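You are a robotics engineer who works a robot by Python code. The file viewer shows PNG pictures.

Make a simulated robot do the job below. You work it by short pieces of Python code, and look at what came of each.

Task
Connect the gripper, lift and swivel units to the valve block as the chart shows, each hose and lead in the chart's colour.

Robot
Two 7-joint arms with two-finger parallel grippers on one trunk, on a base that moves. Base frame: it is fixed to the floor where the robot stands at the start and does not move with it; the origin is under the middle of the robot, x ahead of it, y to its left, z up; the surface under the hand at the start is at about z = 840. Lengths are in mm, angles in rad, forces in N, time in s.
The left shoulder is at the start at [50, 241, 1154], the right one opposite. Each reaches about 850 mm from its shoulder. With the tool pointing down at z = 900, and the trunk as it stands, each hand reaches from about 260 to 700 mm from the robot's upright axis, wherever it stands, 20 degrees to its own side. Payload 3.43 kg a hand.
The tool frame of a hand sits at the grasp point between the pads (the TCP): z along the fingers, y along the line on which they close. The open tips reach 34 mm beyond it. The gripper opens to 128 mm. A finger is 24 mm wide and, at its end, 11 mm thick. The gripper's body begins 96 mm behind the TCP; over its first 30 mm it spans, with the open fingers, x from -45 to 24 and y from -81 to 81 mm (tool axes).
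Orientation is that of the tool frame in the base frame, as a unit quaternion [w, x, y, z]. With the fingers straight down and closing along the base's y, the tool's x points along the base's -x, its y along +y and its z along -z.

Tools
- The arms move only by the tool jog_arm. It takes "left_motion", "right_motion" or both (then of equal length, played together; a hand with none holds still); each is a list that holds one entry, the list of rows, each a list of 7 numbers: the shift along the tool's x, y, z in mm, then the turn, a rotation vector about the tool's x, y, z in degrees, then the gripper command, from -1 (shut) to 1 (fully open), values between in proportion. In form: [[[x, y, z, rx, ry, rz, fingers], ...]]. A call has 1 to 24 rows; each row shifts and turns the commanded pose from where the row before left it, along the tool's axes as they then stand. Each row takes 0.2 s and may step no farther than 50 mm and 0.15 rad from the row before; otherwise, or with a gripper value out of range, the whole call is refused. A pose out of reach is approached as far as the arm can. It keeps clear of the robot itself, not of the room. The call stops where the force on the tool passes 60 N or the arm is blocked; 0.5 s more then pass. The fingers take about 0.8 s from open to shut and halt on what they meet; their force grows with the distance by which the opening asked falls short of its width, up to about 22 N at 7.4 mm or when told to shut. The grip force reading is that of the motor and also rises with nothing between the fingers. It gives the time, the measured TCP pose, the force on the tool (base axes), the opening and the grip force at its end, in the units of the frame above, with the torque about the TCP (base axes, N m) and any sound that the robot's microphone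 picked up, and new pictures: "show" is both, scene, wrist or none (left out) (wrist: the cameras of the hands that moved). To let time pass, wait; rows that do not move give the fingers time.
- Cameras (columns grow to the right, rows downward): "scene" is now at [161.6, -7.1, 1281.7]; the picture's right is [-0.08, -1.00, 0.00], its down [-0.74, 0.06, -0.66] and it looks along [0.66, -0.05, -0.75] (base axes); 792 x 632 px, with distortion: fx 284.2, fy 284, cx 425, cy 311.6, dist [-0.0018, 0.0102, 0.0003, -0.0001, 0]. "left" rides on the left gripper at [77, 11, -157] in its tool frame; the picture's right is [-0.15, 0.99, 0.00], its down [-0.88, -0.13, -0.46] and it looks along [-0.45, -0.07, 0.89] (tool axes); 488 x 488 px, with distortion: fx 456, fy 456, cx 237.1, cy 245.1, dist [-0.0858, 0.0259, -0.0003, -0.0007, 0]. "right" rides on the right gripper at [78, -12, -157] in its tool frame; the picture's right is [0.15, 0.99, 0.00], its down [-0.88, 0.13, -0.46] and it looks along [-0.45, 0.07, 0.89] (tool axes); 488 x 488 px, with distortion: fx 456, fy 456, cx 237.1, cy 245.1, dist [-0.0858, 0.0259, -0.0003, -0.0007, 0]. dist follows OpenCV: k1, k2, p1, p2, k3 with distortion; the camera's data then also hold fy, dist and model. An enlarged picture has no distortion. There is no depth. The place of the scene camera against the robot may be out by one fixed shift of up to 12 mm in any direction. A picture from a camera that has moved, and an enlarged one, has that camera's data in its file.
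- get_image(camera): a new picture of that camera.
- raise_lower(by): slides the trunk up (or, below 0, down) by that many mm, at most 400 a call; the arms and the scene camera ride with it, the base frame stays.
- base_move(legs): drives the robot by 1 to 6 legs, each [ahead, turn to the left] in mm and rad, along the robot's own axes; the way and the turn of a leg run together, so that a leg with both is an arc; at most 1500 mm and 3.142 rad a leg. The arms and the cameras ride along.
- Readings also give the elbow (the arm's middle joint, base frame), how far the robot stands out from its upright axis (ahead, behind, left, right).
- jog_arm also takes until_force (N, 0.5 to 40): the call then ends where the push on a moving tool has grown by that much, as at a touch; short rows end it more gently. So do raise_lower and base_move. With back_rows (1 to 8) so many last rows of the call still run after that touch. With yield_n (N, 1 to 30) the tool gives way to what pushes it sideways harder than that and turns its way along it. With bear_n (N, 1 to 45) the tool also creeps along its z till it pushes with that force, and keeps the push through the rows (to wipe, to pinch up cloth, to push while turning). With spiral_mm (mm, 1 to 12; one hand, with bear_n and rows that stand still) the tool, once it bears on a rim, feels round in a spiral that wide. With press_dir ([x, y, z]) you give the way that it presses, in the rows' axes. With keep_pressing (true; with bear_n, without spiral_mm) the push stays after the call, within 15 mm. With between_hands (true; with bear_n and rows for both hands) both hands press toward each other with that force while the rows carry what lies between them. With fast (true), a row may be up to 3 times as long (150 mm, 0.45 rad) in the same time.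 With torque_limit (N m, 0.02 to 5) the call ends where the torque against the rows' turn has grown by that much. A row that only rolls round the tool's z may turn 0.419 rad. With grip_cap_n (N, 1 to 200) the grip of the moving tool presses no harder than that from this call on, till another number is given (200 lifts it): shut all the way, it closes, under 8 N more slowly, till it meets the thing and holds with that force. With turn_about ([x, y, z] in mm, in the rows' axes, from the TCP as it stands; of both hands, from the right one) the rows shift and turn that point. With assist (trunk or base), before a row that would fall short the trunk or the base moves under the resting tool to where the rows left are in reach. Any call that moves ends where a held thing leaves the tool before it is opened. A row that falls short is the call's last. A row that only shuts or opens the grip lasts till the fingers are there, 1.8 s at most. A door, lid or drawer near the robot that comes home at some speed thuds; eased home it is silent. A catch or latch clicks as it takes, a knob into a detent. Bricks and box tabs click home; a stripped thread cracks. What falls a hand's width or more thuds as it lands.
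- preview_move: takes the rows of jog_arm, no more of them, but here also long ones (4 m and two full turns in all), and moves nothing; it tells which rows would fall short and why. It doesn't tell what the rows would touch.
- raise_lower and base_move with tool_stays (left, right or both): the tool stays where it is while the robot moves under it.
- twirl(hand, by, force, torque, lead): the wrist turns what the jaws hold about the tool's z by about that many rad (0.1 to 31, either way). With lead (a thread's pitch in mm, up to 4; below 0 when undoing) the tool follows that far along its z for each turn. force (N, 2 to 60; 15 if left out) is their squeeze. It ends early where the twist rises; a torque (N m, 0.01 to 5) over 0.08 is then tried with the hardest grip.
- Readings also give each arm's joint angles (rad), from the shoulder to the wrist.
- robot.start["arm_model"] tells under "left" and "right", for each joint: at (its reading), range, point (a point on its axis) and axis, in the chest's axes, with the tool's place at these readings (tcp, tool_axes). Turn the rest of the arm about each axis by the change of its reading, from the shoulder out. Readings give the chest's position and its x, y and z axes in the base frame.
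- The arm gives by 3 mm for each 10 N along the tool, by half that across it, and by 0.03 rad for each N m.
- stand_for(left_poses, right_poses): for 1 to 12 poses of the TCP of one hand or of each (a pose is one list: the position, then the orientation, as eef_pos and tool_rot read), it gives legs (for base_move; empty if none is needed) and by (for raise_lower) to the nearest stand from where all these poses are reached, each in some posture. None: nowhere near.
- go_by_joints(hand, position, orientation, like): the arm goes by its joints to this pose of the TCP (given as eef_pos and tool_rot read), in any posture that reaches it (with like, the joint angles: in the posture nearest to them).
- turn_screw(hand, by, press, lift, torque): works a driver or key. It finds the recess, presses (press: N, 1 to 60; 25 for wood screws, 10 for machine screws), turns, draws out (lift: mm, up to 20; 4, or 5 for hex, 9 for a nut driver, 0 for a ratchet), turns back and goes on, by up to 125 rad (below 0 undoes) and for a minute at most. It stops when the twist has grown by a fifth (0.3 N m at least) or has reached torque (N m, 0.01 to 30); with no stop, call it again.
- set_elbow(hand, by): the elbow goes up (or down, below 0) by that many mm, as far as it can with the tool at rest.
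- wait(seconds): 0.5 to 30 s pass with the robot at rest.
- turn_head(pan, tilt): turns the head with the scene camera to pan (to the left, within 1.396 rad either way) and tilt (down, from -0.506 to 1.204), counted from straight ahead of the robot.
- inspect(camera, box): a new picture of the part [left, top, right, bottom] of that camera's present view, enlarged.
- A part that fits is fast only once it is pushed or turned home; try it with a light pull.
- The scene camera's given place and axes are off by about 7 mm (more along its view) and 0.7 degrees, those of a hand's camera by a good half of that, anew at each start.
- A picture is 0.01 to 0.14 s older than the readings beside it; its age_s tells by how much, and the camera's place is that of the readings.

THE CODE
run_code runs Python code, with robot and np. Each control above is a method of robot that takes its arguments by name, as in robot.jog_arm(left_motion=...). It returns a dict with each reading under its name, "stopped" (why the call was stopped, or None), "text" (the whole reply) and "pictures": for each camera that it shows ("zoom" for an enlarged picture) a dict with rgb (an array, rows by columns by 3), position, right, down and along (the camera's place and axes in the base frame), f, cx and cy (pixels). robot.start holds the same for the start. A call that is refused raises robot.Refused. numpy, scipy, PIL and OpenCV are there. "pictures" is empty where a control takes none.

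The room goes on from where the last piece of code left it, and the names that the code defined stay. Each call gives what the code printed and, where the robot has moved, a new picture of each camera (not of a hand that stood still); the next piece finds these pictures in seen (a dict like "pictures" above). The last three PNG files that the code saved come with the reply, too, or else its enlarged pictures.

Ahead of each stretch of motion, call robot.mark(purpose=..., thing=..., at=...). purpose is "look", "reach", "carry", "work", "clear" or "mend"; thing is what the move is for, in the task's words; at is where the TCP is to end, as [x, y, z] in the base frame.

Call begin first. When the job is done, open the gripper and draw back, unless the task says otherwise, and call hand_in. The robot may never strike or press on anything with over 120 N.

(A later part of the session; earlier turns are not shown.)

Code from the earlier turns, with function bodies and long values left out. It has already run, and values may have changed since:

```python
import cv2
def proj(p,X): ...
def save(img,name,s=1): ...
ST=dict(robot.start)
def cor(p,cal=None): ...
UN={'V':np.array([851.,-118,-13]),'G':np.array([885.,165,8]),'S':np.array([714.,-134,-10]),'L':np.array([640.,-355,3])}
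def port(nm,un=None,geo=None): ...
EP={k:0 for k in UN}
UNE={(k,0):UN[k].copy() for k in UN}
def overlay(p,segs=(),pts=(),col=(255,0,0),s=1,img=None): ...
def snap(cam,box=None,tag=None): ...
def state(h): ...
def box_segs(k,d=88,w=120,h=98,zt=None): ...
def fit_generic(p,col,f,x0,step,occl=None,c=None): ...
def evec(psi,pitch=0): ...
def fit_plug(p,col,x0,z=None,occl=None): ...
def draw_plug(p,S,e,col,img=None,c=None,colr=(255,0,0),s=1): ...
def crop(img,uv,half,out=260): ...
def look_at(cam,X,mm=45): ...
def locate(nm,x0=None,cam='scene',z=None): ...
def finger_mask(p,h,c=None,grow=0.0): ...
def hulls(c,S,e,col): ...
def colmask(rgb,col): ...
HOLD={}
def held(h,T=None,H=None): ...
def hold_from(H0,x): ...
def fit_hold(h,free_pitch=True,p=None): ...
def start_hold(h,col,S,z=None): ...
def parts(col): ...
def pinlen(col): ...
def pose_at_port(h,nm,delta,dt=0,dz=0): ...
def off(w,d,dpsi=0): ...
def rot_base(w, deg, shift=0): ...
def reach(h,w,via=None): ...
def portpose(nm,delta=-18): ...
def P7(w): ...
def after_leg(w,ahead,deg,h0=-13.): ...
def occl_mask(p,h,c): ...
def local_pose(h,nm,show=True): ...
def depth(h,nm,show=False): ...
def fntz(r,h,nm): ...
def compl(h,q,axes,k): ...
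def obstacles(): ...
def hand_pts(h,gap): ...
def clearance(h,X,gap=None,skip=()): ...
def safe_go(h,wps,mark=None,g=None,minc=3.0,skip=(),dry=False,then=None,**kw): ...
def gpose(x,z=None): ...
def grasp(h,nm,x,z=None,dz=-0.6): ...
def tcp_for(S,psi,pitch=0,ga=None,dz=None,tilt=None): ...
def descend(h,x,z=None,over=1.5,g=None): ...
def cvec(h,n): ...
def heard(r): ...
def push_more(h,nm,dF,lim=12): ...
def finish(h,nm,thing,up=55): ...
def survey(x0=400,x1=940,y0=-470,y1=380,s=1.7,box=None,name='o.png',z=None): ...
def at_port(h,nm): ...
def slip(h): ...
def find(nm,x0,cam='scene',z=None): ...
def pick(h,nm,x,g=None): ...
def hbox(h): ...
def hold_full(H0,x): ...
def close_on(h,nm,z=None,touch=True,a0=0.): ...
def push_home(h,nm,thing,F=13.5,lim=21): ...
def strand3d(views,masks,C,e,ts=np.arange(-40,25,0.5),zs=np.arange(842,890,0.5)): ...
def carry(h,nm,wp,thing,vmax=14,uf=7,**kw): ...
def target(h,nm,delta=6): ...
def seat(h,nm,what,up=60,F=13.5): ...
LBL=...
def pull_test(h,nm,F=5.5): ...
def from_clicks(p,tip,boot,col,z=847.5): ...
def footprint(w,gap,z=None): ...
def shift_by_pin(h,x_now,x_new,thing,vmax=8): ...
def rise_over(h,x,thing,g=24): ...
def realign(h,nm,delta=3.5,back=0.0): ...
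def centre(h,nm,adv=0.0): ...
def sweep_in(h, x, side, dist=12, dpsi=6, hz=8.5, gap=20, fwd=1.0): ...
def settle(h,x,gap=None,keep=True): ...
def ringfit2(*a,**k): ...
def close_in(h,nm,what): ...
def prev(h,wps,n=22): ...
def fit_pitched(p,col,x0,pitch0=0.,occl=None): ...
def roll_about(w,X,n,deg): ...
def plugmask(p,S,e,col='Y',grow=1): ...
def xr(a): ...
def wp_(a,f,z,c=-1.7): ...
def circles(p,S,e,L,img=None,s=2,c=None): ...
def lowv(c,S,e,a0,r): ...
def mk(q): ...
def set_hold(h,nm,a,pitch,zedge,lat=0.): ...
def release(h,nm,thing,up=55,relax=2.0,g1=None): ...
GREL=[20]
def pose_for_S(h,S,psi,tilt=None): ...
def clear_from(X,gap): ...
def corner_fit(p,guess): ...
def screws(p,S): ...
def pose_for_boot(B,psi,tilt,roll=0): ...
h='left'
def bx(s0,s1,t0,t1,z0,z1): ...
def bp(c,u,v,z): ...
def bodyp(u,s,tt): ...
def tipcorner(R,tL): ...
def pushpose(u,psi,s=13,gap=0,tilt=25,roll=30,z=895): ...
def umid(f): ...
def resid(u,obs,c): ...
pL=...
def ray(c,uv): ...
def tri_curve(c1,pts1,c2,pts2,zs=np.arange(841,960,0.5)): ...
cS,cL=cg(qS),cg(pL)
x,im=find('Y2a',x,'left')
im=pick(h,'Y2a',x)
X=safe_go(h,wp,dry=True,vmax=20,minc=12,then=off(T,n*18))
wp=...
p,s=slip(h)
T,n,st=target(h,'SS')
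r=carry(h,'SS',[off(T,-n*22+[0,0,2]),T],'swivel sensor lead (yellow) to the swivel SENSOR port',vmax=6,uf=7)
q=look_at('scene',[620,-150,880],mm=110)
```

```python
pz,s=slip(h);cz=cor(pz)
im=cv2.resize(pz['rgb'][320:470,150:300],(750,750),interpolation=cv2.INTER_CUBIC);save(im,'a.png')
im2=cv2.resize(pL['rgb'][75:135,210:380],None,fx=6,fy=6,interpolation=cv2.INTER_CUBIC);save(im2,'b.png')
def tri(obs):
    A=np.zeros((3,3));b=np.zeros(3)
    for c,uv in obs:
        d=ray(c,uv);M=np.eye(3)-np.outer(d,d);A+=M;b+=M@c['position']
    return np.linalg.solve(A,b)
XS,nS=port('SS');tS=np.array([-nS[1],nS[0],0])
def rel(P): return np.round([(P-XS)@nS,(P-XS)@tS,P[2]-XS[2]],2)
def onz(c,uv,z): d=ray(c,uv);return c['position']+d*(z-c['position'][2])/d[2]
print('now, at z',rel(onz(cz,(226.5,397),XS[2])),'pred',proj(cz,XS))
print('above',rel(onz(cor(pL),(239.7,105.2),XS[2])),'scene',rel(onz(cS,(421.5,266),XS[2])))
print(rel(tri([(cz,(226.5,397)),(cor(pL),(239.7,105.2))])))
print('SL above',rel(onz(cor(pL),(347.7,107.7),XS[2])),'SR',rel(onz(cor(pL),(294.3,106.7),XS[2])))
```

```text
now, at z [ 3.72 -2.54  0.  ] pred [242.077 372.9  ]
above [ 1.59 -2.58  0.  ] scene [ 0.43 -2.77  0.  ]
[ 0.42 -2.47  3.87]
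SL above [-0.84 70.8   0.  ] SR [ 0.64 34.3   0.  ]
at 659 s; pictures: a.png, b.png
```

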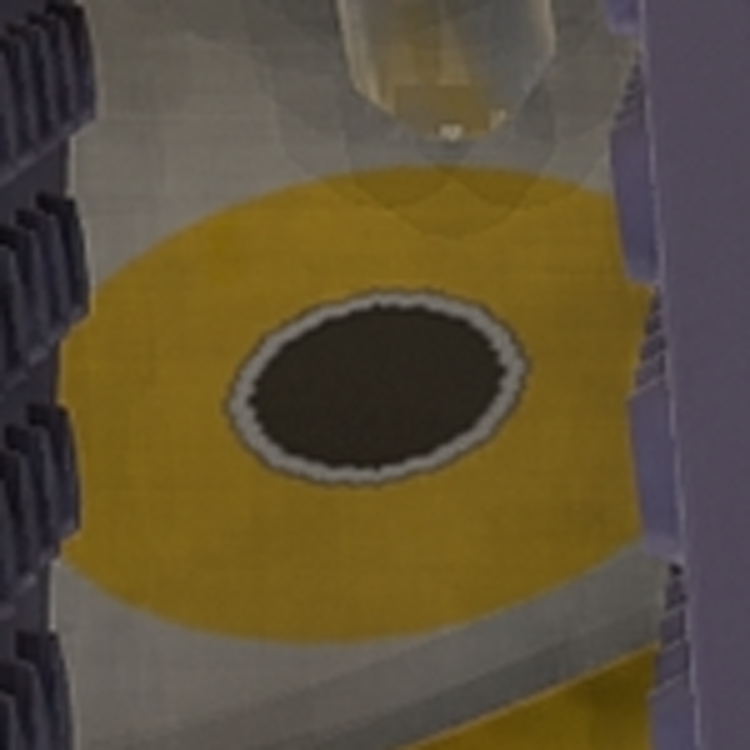

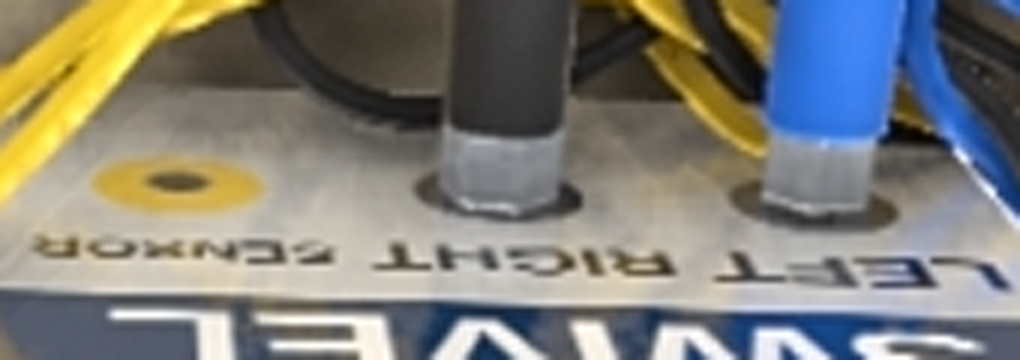

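```python
UNS0=UN['S'].copy()
UN['S']=np.r_[UNS0[:2]+nS[:2]*2.2-tS[:2]*2.5,UNS0[2]+1.5]
z1=snap('left',[300,190,488,378]);z2=snap('left',[130,220,300,390])
def sw(c,img):
    return overlay(c,box_segs('S',d=90,h=100),pts=[port(m)[0] for m in('SL','SR','SS')],img=img)
save(np.concatenate([sw(cor(z1),z1['rgb']),sw(cor(z2),z2['rgb'])],1),'a.png')
save(overlay(cor(pL)|{'rgb':pL['rgb']},box_segs('S',d=90,h=100),pts=[port(m)[0] for m in('SL','SR','SS')],s=2),'b.png')
```

```text
at 659 s; pictures: a.png, b.png
```

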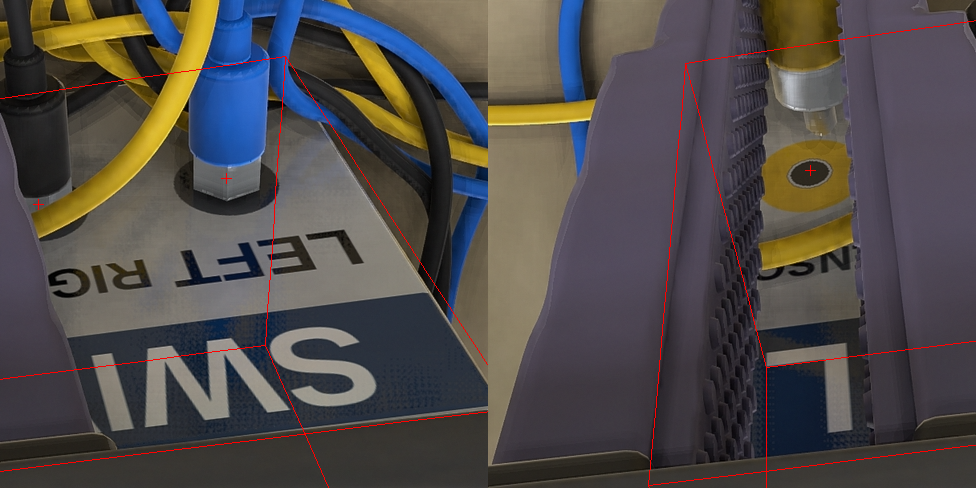

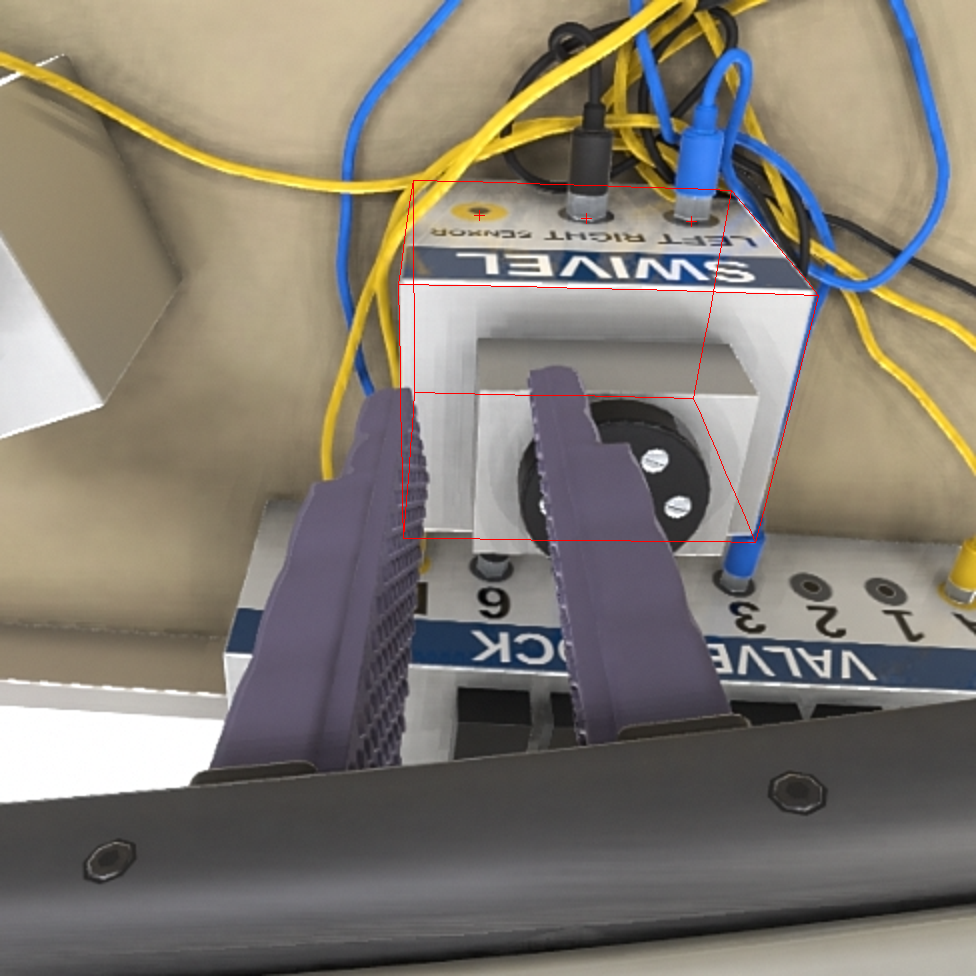

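```python
UN['S']=np.r_[UNS0[:2]+nS[:2]*2.3-tS[:2]*2.5,UNS0[2]+1.0];UNE[('S',3)]=UN['S'].copy();EP['S']=3
err=at_port(h,'SS')
```

```text
rings [('SS', [-0.2, 1.29], 51)] corr ntz [-0.48  0.2  -0.42] cost 0.2 
 tip-port (n,t,z) [-8.8   3.2  -1.98] axis t,z deg [-0.85  0.02]
 slip [(-0.33, 0.67, 0.69), (0.89, -0.22, 0.78)] err [-7.8   3.2  -2.78]
at 659 s; pictures: a.png
```

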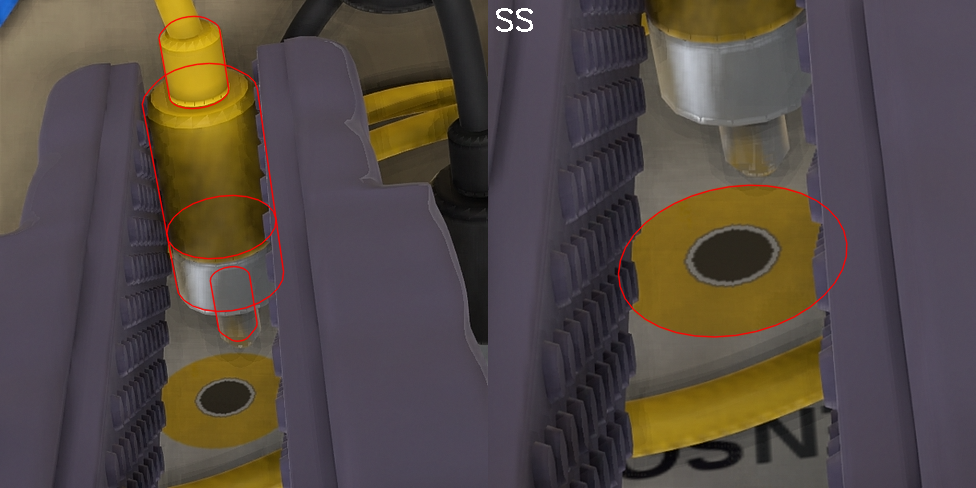

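```python
err=close_in(h,'SS','swivel sensor lead (yellow)');print(err,ST['left_force'])
```

```text
left t 659.2 stop: None state [ 640.2 -175.8  908.8  -11.1    8.3   -0.1] F [0.0, -0.3, -0.3]  gap 12.5 22.4 q [ 1.6   0.47 -1.65  1.67 -1.7   1.49 -1.63] chest z 1157.1
    ["left joints allow a turn about the tool's z of: [1.222, -4.712]"]
rings [('SS', [-0.11, 0.0], 38)] corr ntz [ 0.    0.08 -0.  ] cost 0.0 
 tip-port (n,t,z) [-2.97 -0.22  1.31] axis t,z deg [-0.87  0.14]
 slip [(-0.33, 0.67, 0.7), (0.78, -0.22, 0.81)] err [-1.97 -0.22  0.51]
[-1.965 -0.223  0.506] [0.0, -0.3, -0.3]
at 659 s; pictures: scene, left, a.png
```

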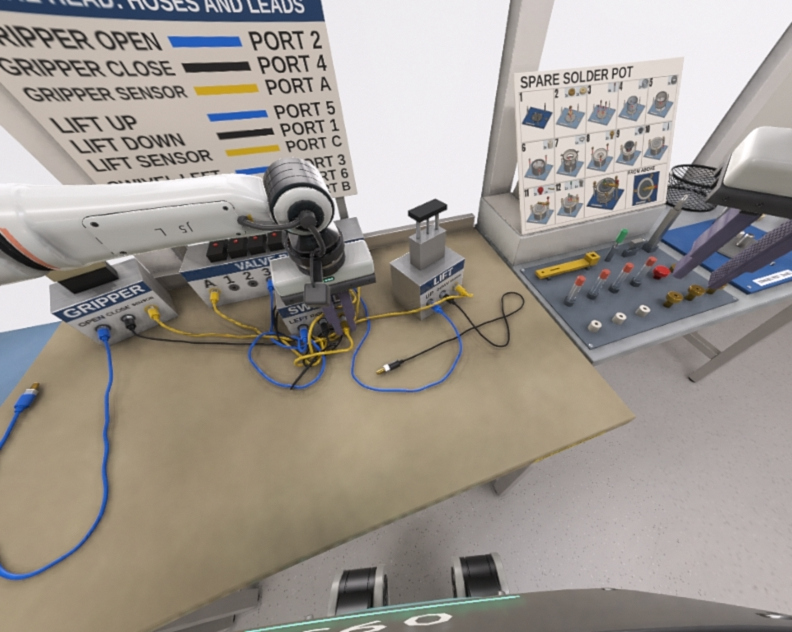

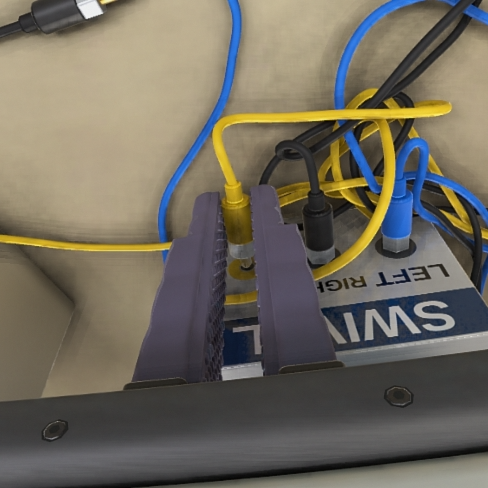

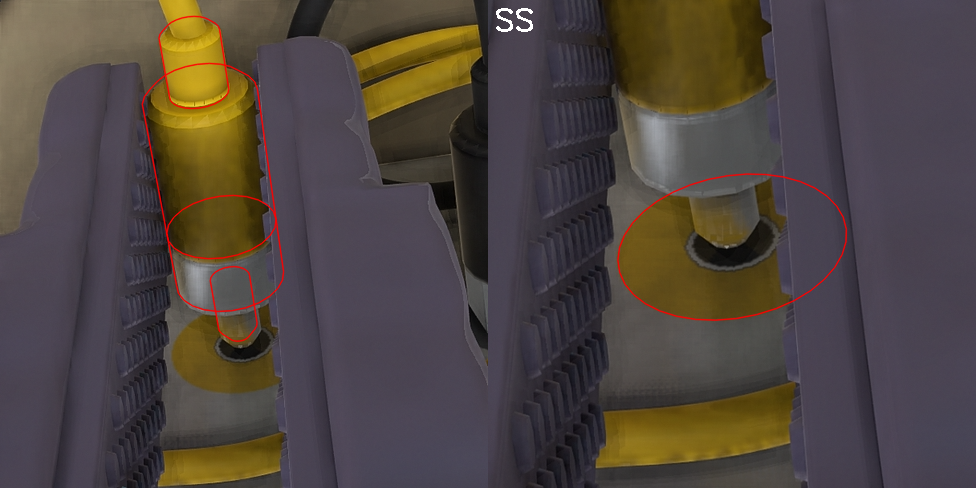

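```python
HOLD[h]['err']=np.array([-1.8,-0.25,1.1])
r=push_home(h,'SS','swivel sensor lead (yellow) into '+LBL['SS'],F=13);save(HOLD[h]['img'],'a.png');print(HOLD[h]['snap'])
if HOLD[h]['snap']: ok=pull_test(h,'SS')
```

```text
left t 661.2 stop: None state [ 650.4 -177.5  908.9  -11.3    7.2   -0.1] F [-13.6, 3.2, 3.0] [-14.06, 2.85, 3.2] gap 12.5 22.1 q [ 1.59  0.47 -1.65  1.61 -1.68  1.49 -1.69] chest z 1156.6
    ["left joints allow a turn about the tool's z of: [1.222, -4.712]", 'heard: snap']
 F ntz [-14.3   0.3   3.2] tip [ 6.83 -0.27  0.78] slip [(-0.33, 0.56, 0.68), (-0.11, -0.11, 0.84)]
True
left t 662.3 stop: None state [ 649.9 -177.   909.   -11.2    8.4   -0.3] F [2.3, -2.2, -1.7] [2.49, -2.94, -1.47] gap 12.5 22.0 q [ 1.59  0.47 -1.65  1.64 -1.7   1.48 -1.66] chest z 1156.9
    ["left joints allow a turn about the tool's z of: [1.222, -4.712]"]
 pull F ntz [ 3.  -2.5 -1.5] tip [6.81 0.04 1.59] slip [(-0.33, 0.67, 0.69), (0.22, -0.11, 0.8)] HOLDS
at 662 s; pictures: scene, left, a.png
```

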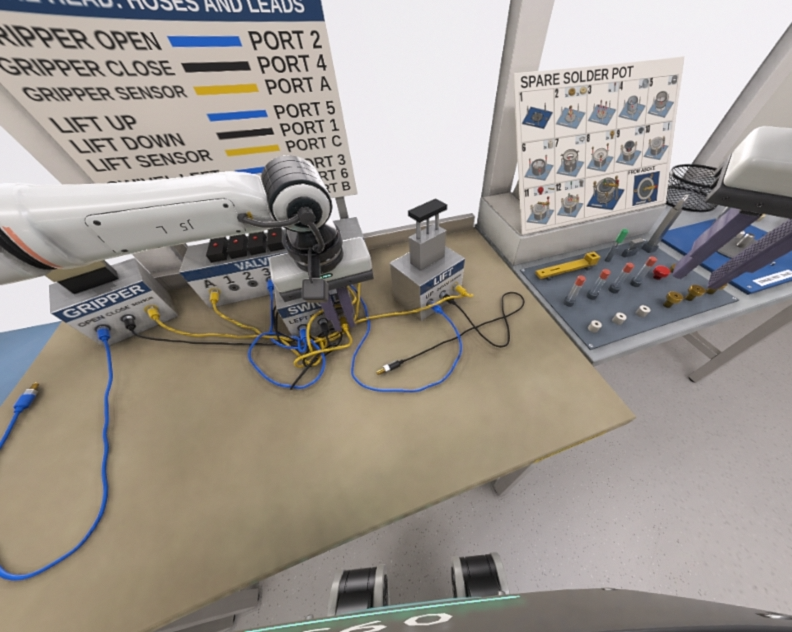

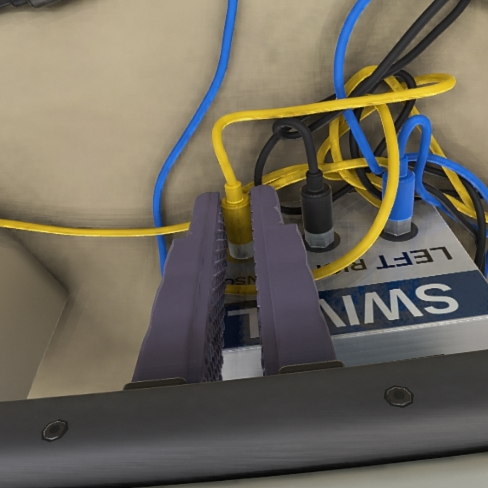

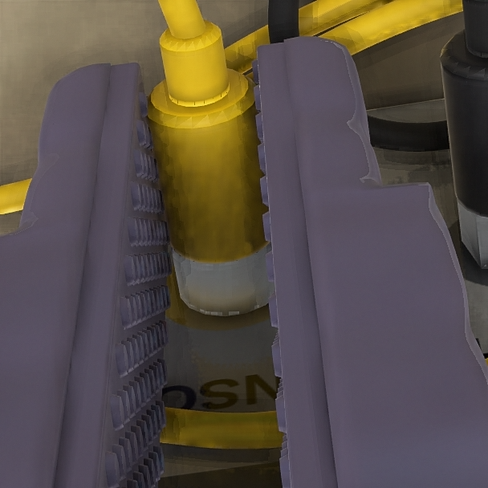

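```python
release(h,'SS','swivel sensor lead (yellow) in '+LBL['SS'],up=70,relax=HOLD[h]['relax'],g1=23)
p=look_at('left',port('SR')[0],mm=70);save(p['rgb'],'a.png')
survey(x0=380,x1=940,y0=-600,y1=380,s=1.5,box=([0,280,280,503],[190,230,470,453],[0,409,280,632],[300,230,580,453]))
```

```text
left t 664.0 stop: None state [ 639.5 -173.1  978.8  -11.2    8.    -0.2] F [0.4, -0.7, 0.1]  gap 22.4 0.1 q [ 1.73  0.48 -1.6   1.66 -1.57  1.59 -1.66] chest z 1154.9
    ["left joints allow a turn about the tool's z of: [1.222, -4.538]"]
at 664 s; pictures: scene, left, a.png, o.png
```

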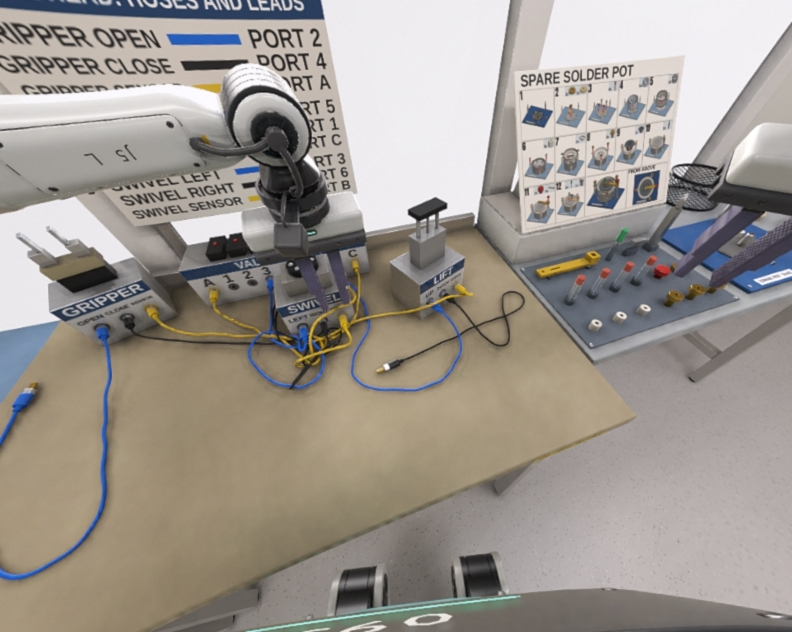

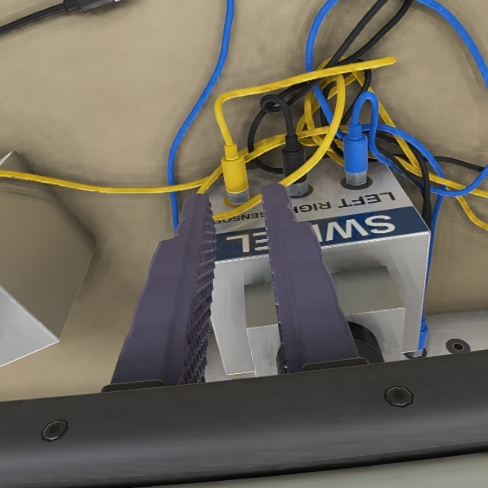

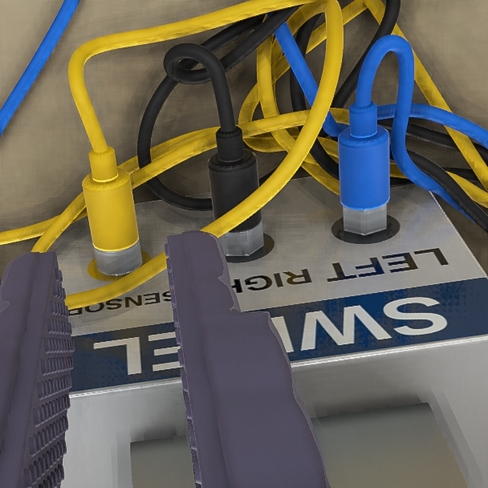

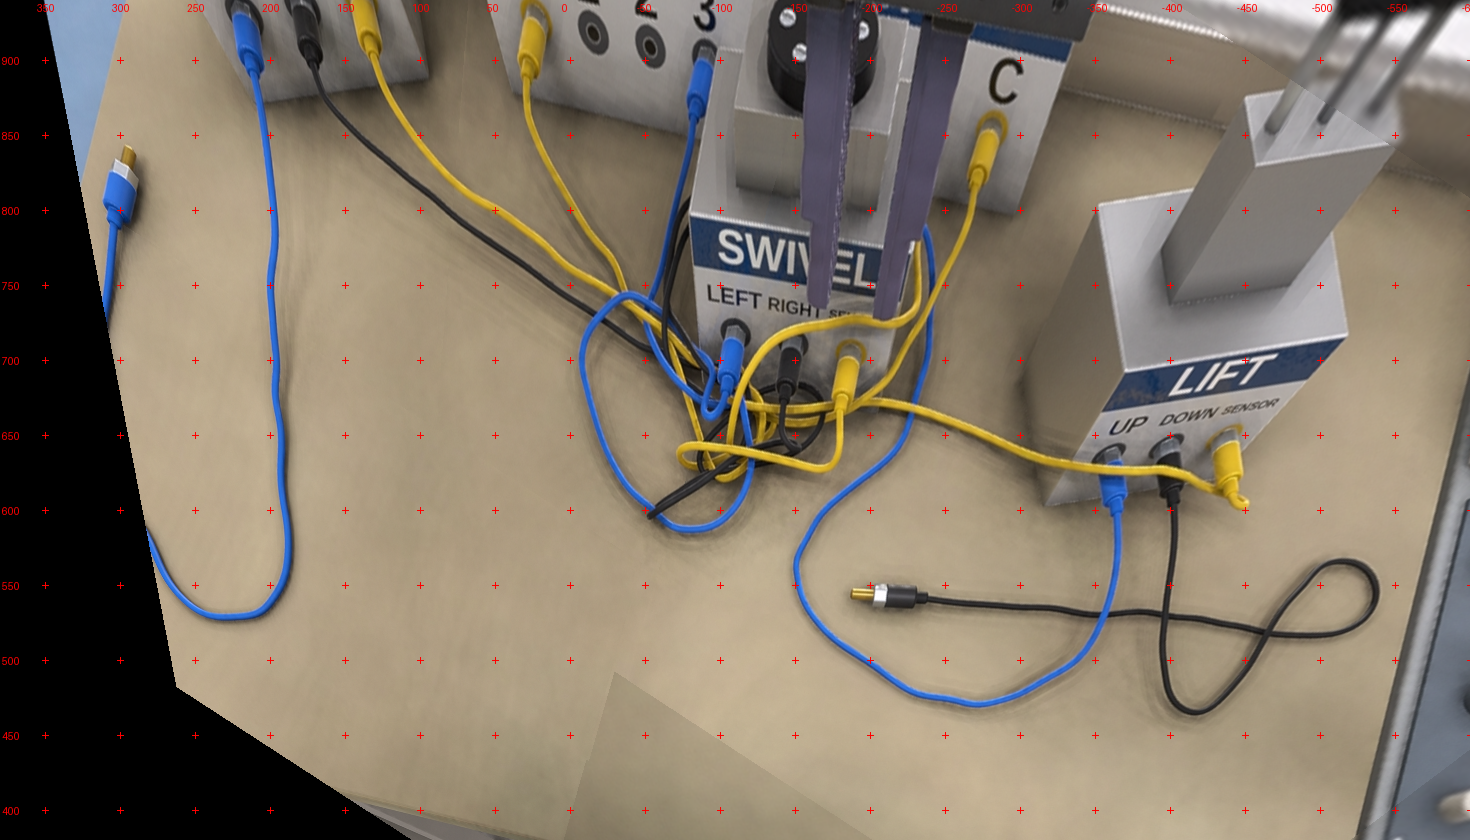

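```python
x,im=find('K1b',[543,-201,87],'scene');G=gpose(x);st=state(h);print(G,st)
wp=[np.r_[585,-195,985,25,8,0],off(G,[0,0,80]),off(G,[0,0,28])]
safe_go(h,wp,('reach','lift DOWN hose (black), free plug',G),g=25,minc=12)
x,im=find('K1b',x,'left');save(im,'a.png')
q=look_at('scene',[520,-440,850],mm=110);save(q['rgb'],'b.png')
```

```text
K1b scene [ 541.4 -201.4   86.1] -222
[ 539.968 -222.852  875.909   86.146    8.       0.   ] [ 639.47  -173.08   978.753  -11.152    7.971   -0.183]
15 rows; every row is in reach ; clearance {'S': (21.1, 1)}
left t 667.5 stop: None state [ 540.5 -223.5  902.2   86.     8.2   -0. ] F [0.7, -0.1, 0.2]  gap 24.7 0.0 q [ 1.64  0.15 -1.7   1.52 -1.47  1.59  0.2 ] chest z 1152.6
    ["left joints allow a turn about the tool's z of: [3.142, -2.793]"]
K1b left [ 544.3 -201.9   86.7] -308
at 668 s; pictures: scene, left, a.png, b.png
```

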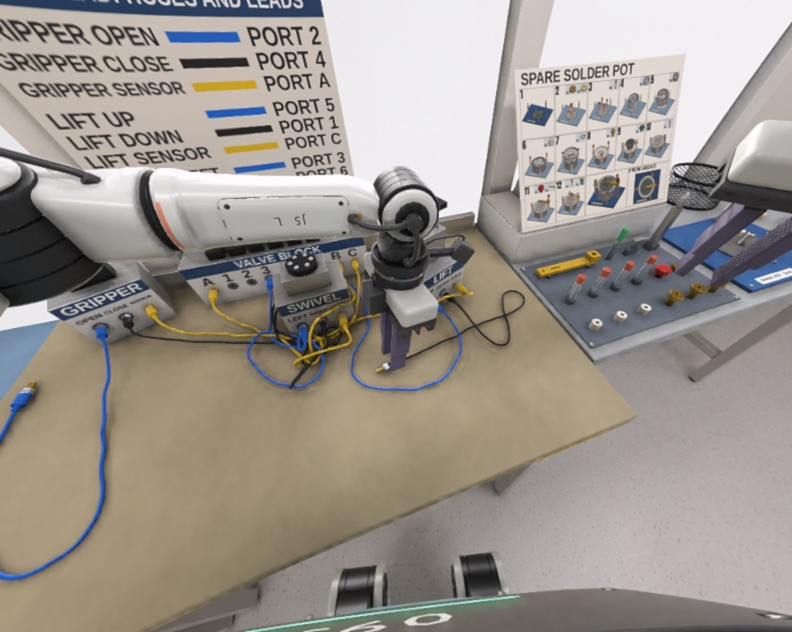

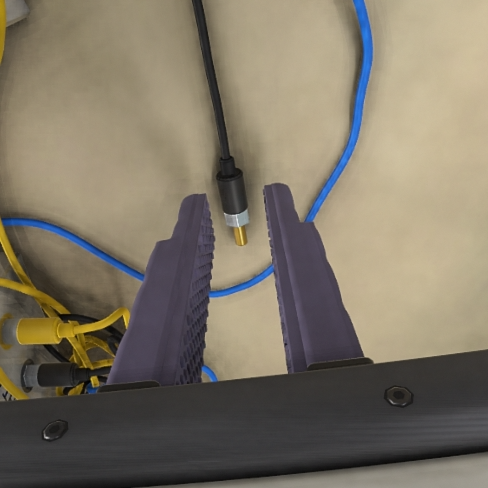

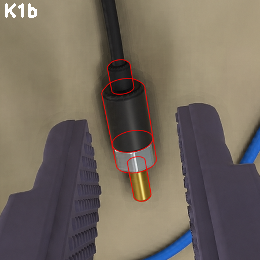

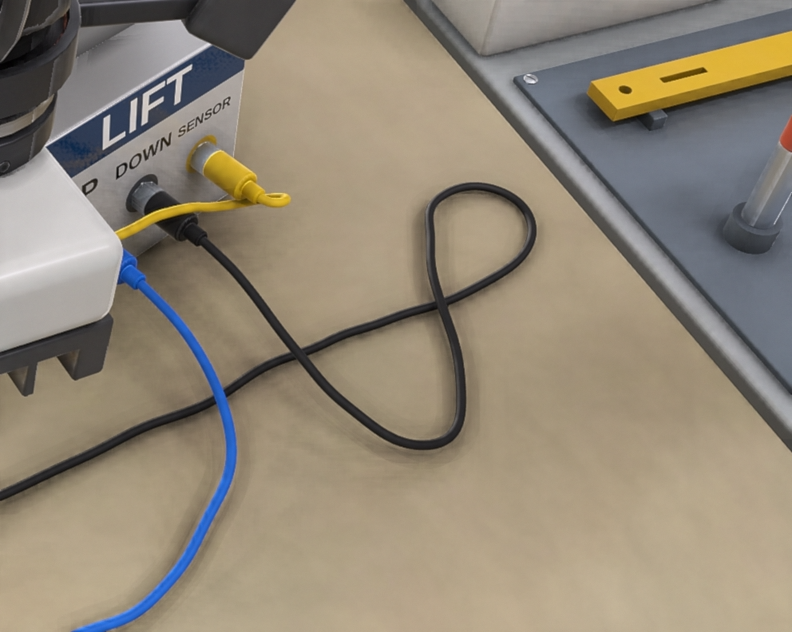

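```python
im=pick(h,'K1b',x);save(im,'a.png')
T,n,st=target(h,'1');t=np.array([-n[1],n[0],0]);print(T,st)
wp=[off(st,[0,8,40]),np.r_[542,-130,930,86,8,0],np.r_[555,10,935,78,8,0],np.r_[630,120,940,58,8,0]]
r=safe_go(h,wp,('carry','lift DOWN hose (black) to valve port 1',T),vmax=20,minc=12,until_force=11)
p,s=slip(h);print(s)
q=look_at('scene',[560,-300,850],mm=200);save(q['rgb'],'b.png')
```

```text
left t 669.2 stop: None state [ 543.1 -224.4  875.8   86.9    8.1    0. ] F [-0.4, 1.8, 3.5] [0.15, 0.89, 3.27] gap 24.6 0.0 q [ 1.59  0.15 -1.74  1.49 -1.51  1.55  0.21] chest z 1152.7
    ["left joints allow a turn about the tool's z of: [3.142, -2.793]"]
 off [ 0.  -1.1  1.4  0.2  0.1  0. ]
left t 670.0 stop: None state [ 542.7 -224.5  875.8   86.9    8.     0. ] F [-0.3, 0.1, 3.3] [-0.23, 0.46, 3.01] gap 12.3 22.2 q [ 1.59  0.15 -1.74  1.49 -1.51  1.55  0.21] chest z 1152.6
    ["left joints allow a turn about the tool's z of: [3.142, -2.793]"]
hold S [-18.2   0.   31.3] x [0.89 0.05 0.  ]
[828.074 -13.482 909.658 -13.824   8.037   0.   ] [ 542.708 -224.545  875.829   86.89     8.037    0.036]
21 rows; every row is in reach ; clearance {}
left t 686.0 stop: None state [632.  120.7 938.6  58.    8.   -0.3] F [-0.3, 0.8, -0.1]  gap 12.2 21.6 q [ 1.72  1.37 -1.67  2.22 -1.62  1.68 -0.79] chest z 1156.1
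    ["left joints allow a turn about the tool's z of: [2.094, -3.665]"]
[(0.0, -0.22, 0.8), (-0.56, 0.0, 0.9)]
at 686 s; pictures: scene, left, a.png, b.png
```

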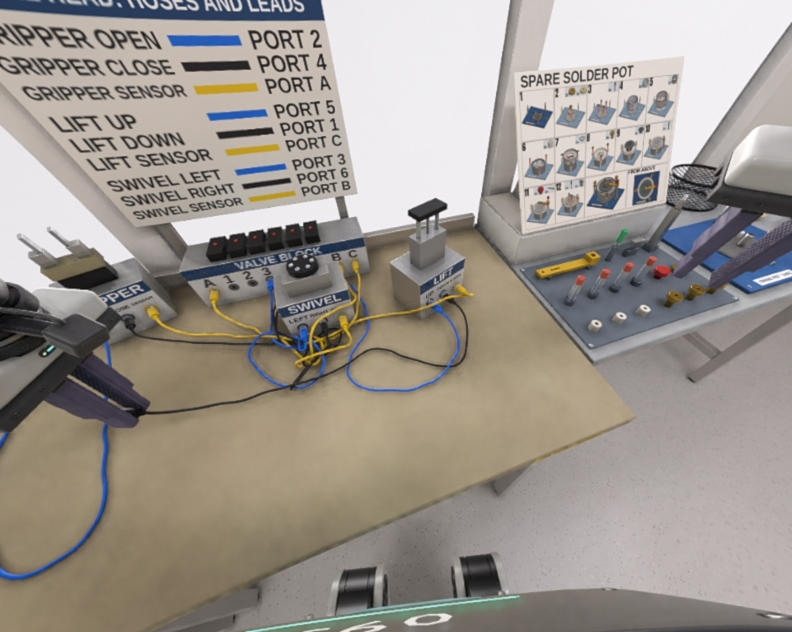

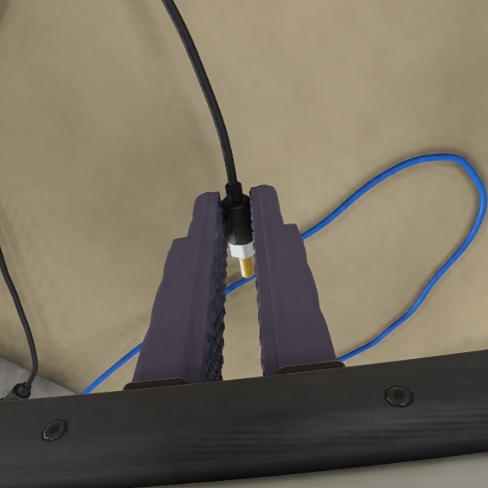

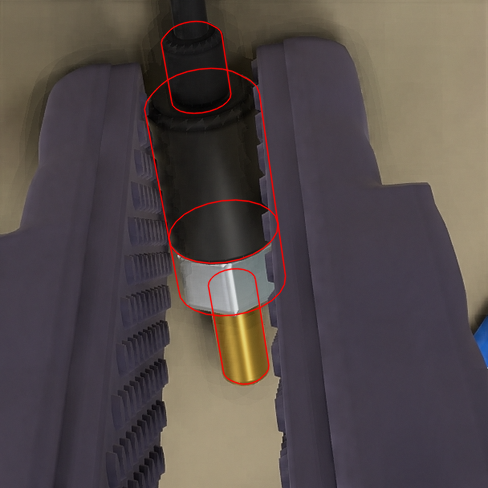

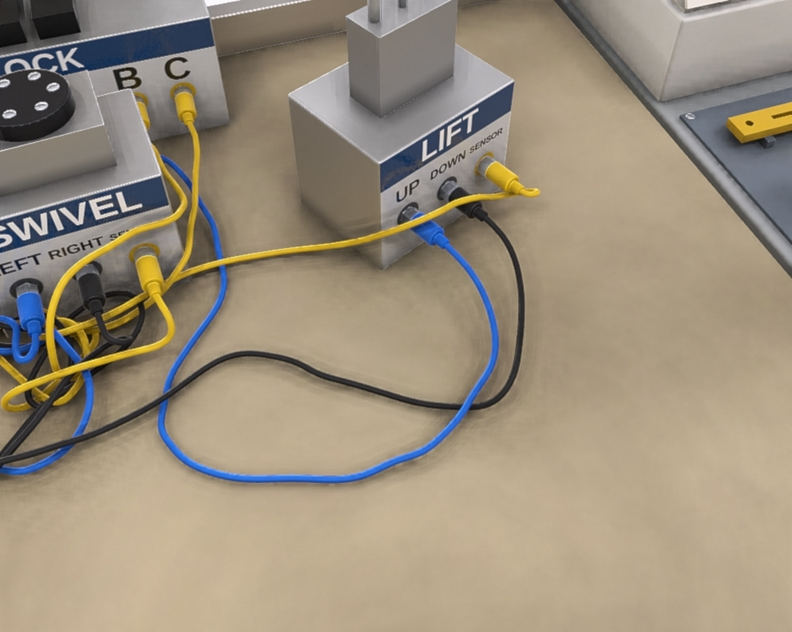

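```python
T,n,st=target(h,'1')
wp=[np.r_[700,150,945,38,8,0],np.r_[770,40,948,-4,8,0],off(T,-n*22+[0,0,20]),off(T,-n*6+[0,0,1]),T]
r=carry(h,'1',wp,'lift DOWN hose (black) to valve port 1',vmax=16,uf=7,minc=5)
print(r['stopped'],ST['left_force'])
survey(x0=430,x1=940,y0=-480,y1=380,s=1.5)
```

```text
19 rows; every row is in reach ; clearance {'V': (6.0, 19), 'plugA': (10.9, 18)}
left t 697.5 stop: None state [827.  -14.8 906.8 -13.7   8.1  -0. ] F [-1.2, -0.8, 0.0]  gap 12.4 21.6 q [ 1.63  0.81 -1.7   1.32 -1.61  1.39 -2.37] chest z 1154.9
    ["left joints allow a turn about the tool's z of: [0.524, -5.236]"]
rings [('1', [-0.86, 0.49], 53)] corr ntz [-0.17  0.68 -0.18] cost 0.3 
 tip-port (n,t,z) [-6.92 -0.6  -0.88] axis t,z deg [0.15 0.09]
 slip [(-0.33, -0.11, 0.7), (0.33, -0.22, 0.92)] err [-5.92 -0.6  -1.68]
None [-1.2, -0.8, 0.0]
at 697 s; pictures: scene, left, a.png, o.png
```

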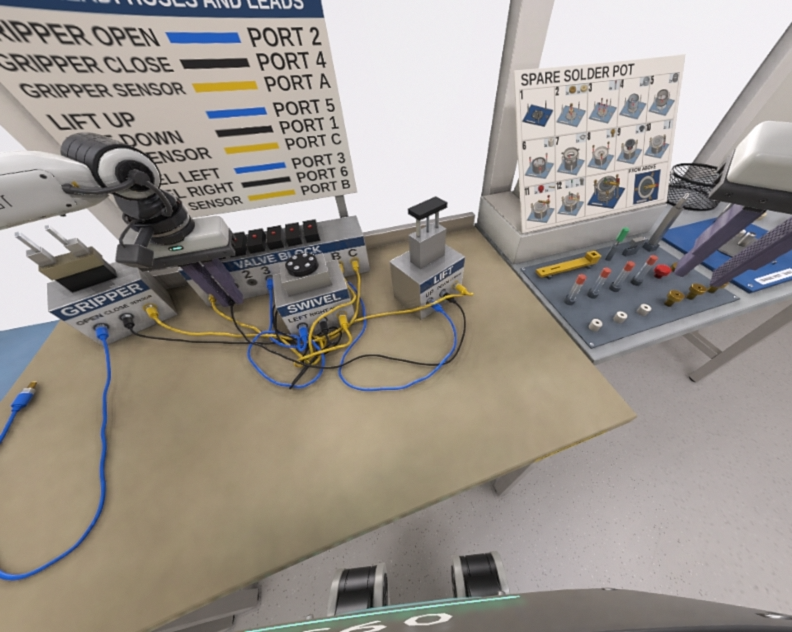

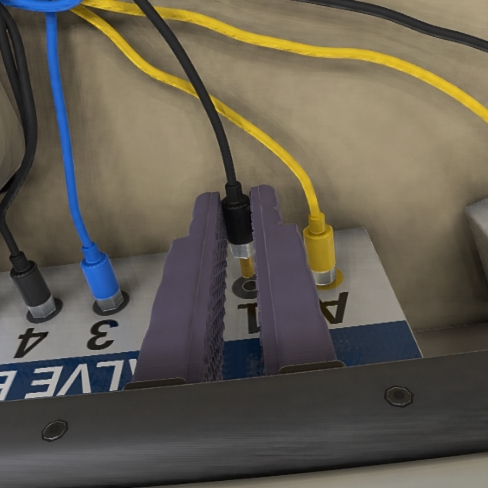

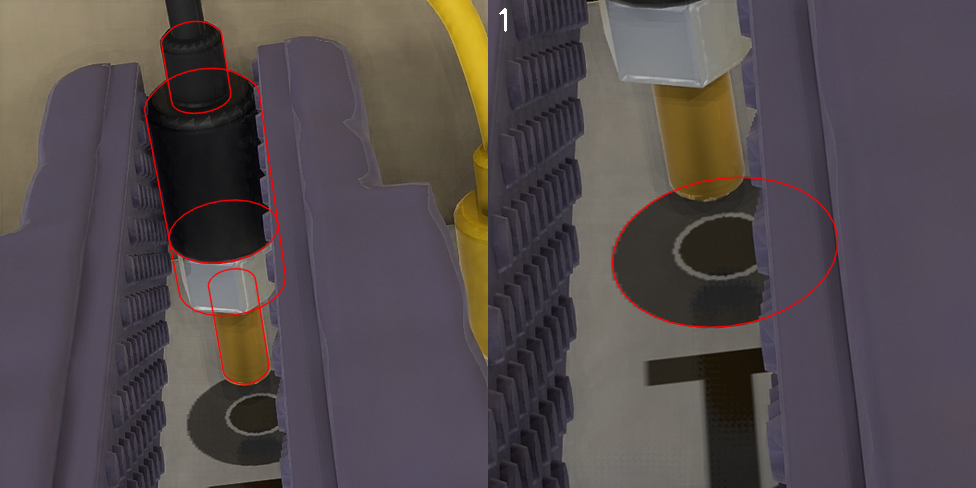

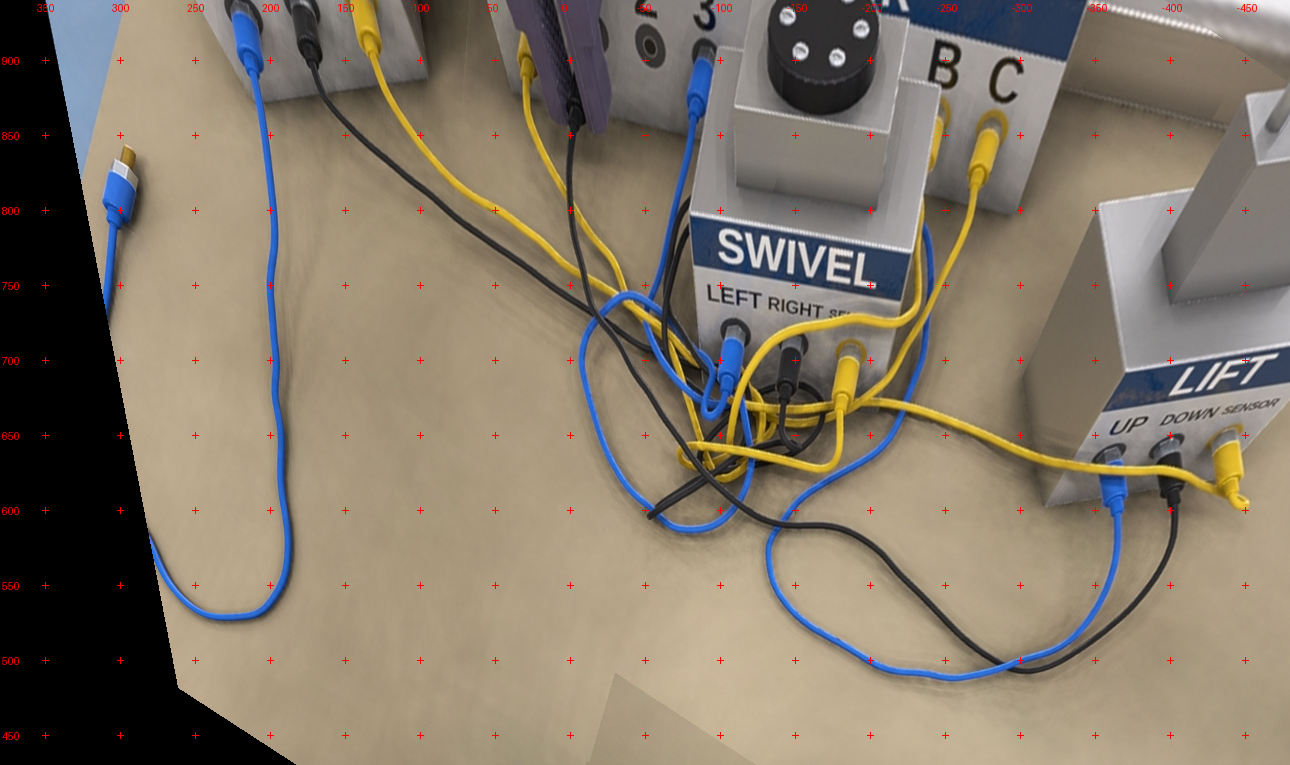

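```python
err=close_in(h,'1','lift DOWN hose (black)');print(err)
```

```text
left t 698.2 stop: None state [829.9 -13.4 907.7 -13.6   8.2   0.1] F [0.2, 0.1, -0.4]  gap 12.4 22.1 q [ 1.63  0.8  -1.7   1.3  -1.61  1.39 -2.38] chest z 1154.9
    ["left joints allow a turn about the tool's z of: [0.524, -5.411]"]
rings [('1', [0.07, -0.8], 49)] corr ntz [ 0.3  -0.08  0.25] cost 0.1 
 tip-port (n,t,z) [-3.73  0.59  0.58] axis t,z deg [0.22 0.19]
 slip [(-0.33, -0.11, 0.71), (0.33, -0.22, 0.92)] err [-2.73  0.59 -0.22]
[-2.727  0.585 -0.22 ]
at 698 s; pictures: scene, left, a.png
```

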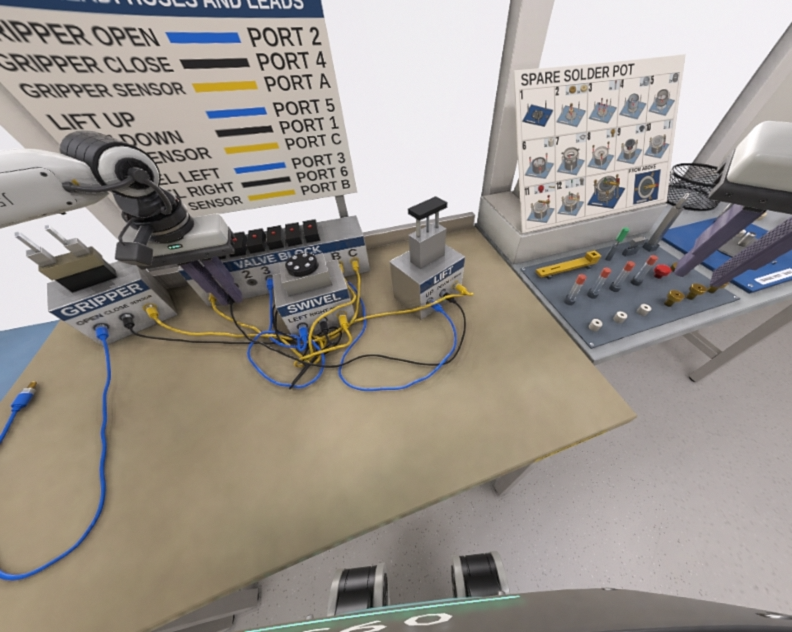

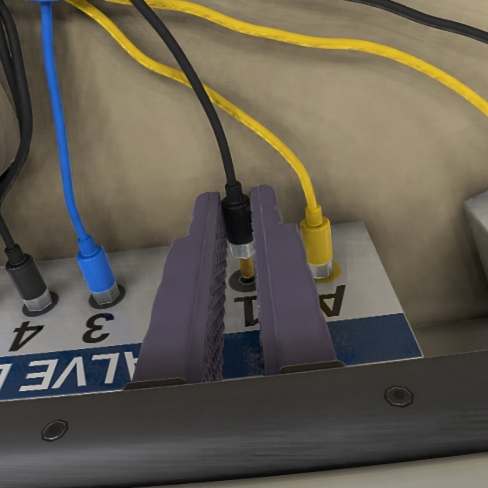

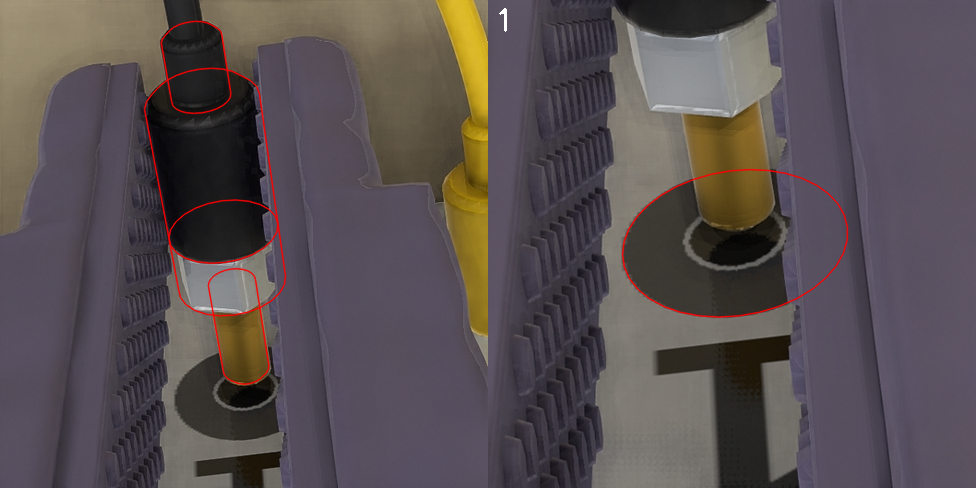

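```python
GREL[0]=25
ok=seat(h,'1','lift DOWN hose (black)',up=65);print(ok)
if ok:
    x,im=find('B1a',[822,294,-9.4],'scene');save(im,'b.png')
    survey(x0=430,x1=940,y0=-200,y1=420,s=1.6,name='o.png')
```

```text
left t 700.5 stop: None state [847.9 -18.6 909.4 -14.    6.7   0.4] F [-16.4, 6.5, 1.1] [-15.36, 5.63, 0.39] gap 12.4 22.6 q [ 1.61  0.72 -1.69  1.13 -1.58  1.42 -2.48] chest z 1153.7
    ["left joints allow a turn about the tool's z of: [0.524, -5.411]", 'heard: snap']
 F ntz [-16.3   1.8   0.4] tip [13.73  0.25  0.86] slip [(-0.33, -0.22, 0.72), (1.0, -0.56, 0.83)]
left t 701.6 stop: None state [846.8 -18.2 908.3 -13.9   8.2   0.4] F [3.4, 1.6, -0.9] [3.48, 1.13, -1.23] gap 12.4 21.9 q [ 1.62  0.75 -1.7   1.19 -1.6   1.39 -2.44] chest z 1153.8
    ["left joints allow a turn about the tool's z of: [0.524, -5.411]"]
 pull F ntz [ 3.1  1.9 -1.2] tip [13.73  0.32  1.05] slip [(-0.33, -0.11, 0.72), (1.0, -0.56, 0.83)] HOLDS
left t 703.3 stop: None state [837.1 -16.  972.8 -13.9   8.1  -0.2] F [0.6, -0.5, -0.2]  gap 24.7 0.1 q [ 1.74  0.78 -1.68  1.24 -1.55  1.5  -2.43] chest z 1155.0
    ["left joints allow a turn about the tool's z of: [0.524, -5.411]"]
True
B1a scene [821.4 293.4 -13.1] -1825
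at 703 s; pictures: scene, left, a.png, b.png, o.png
```

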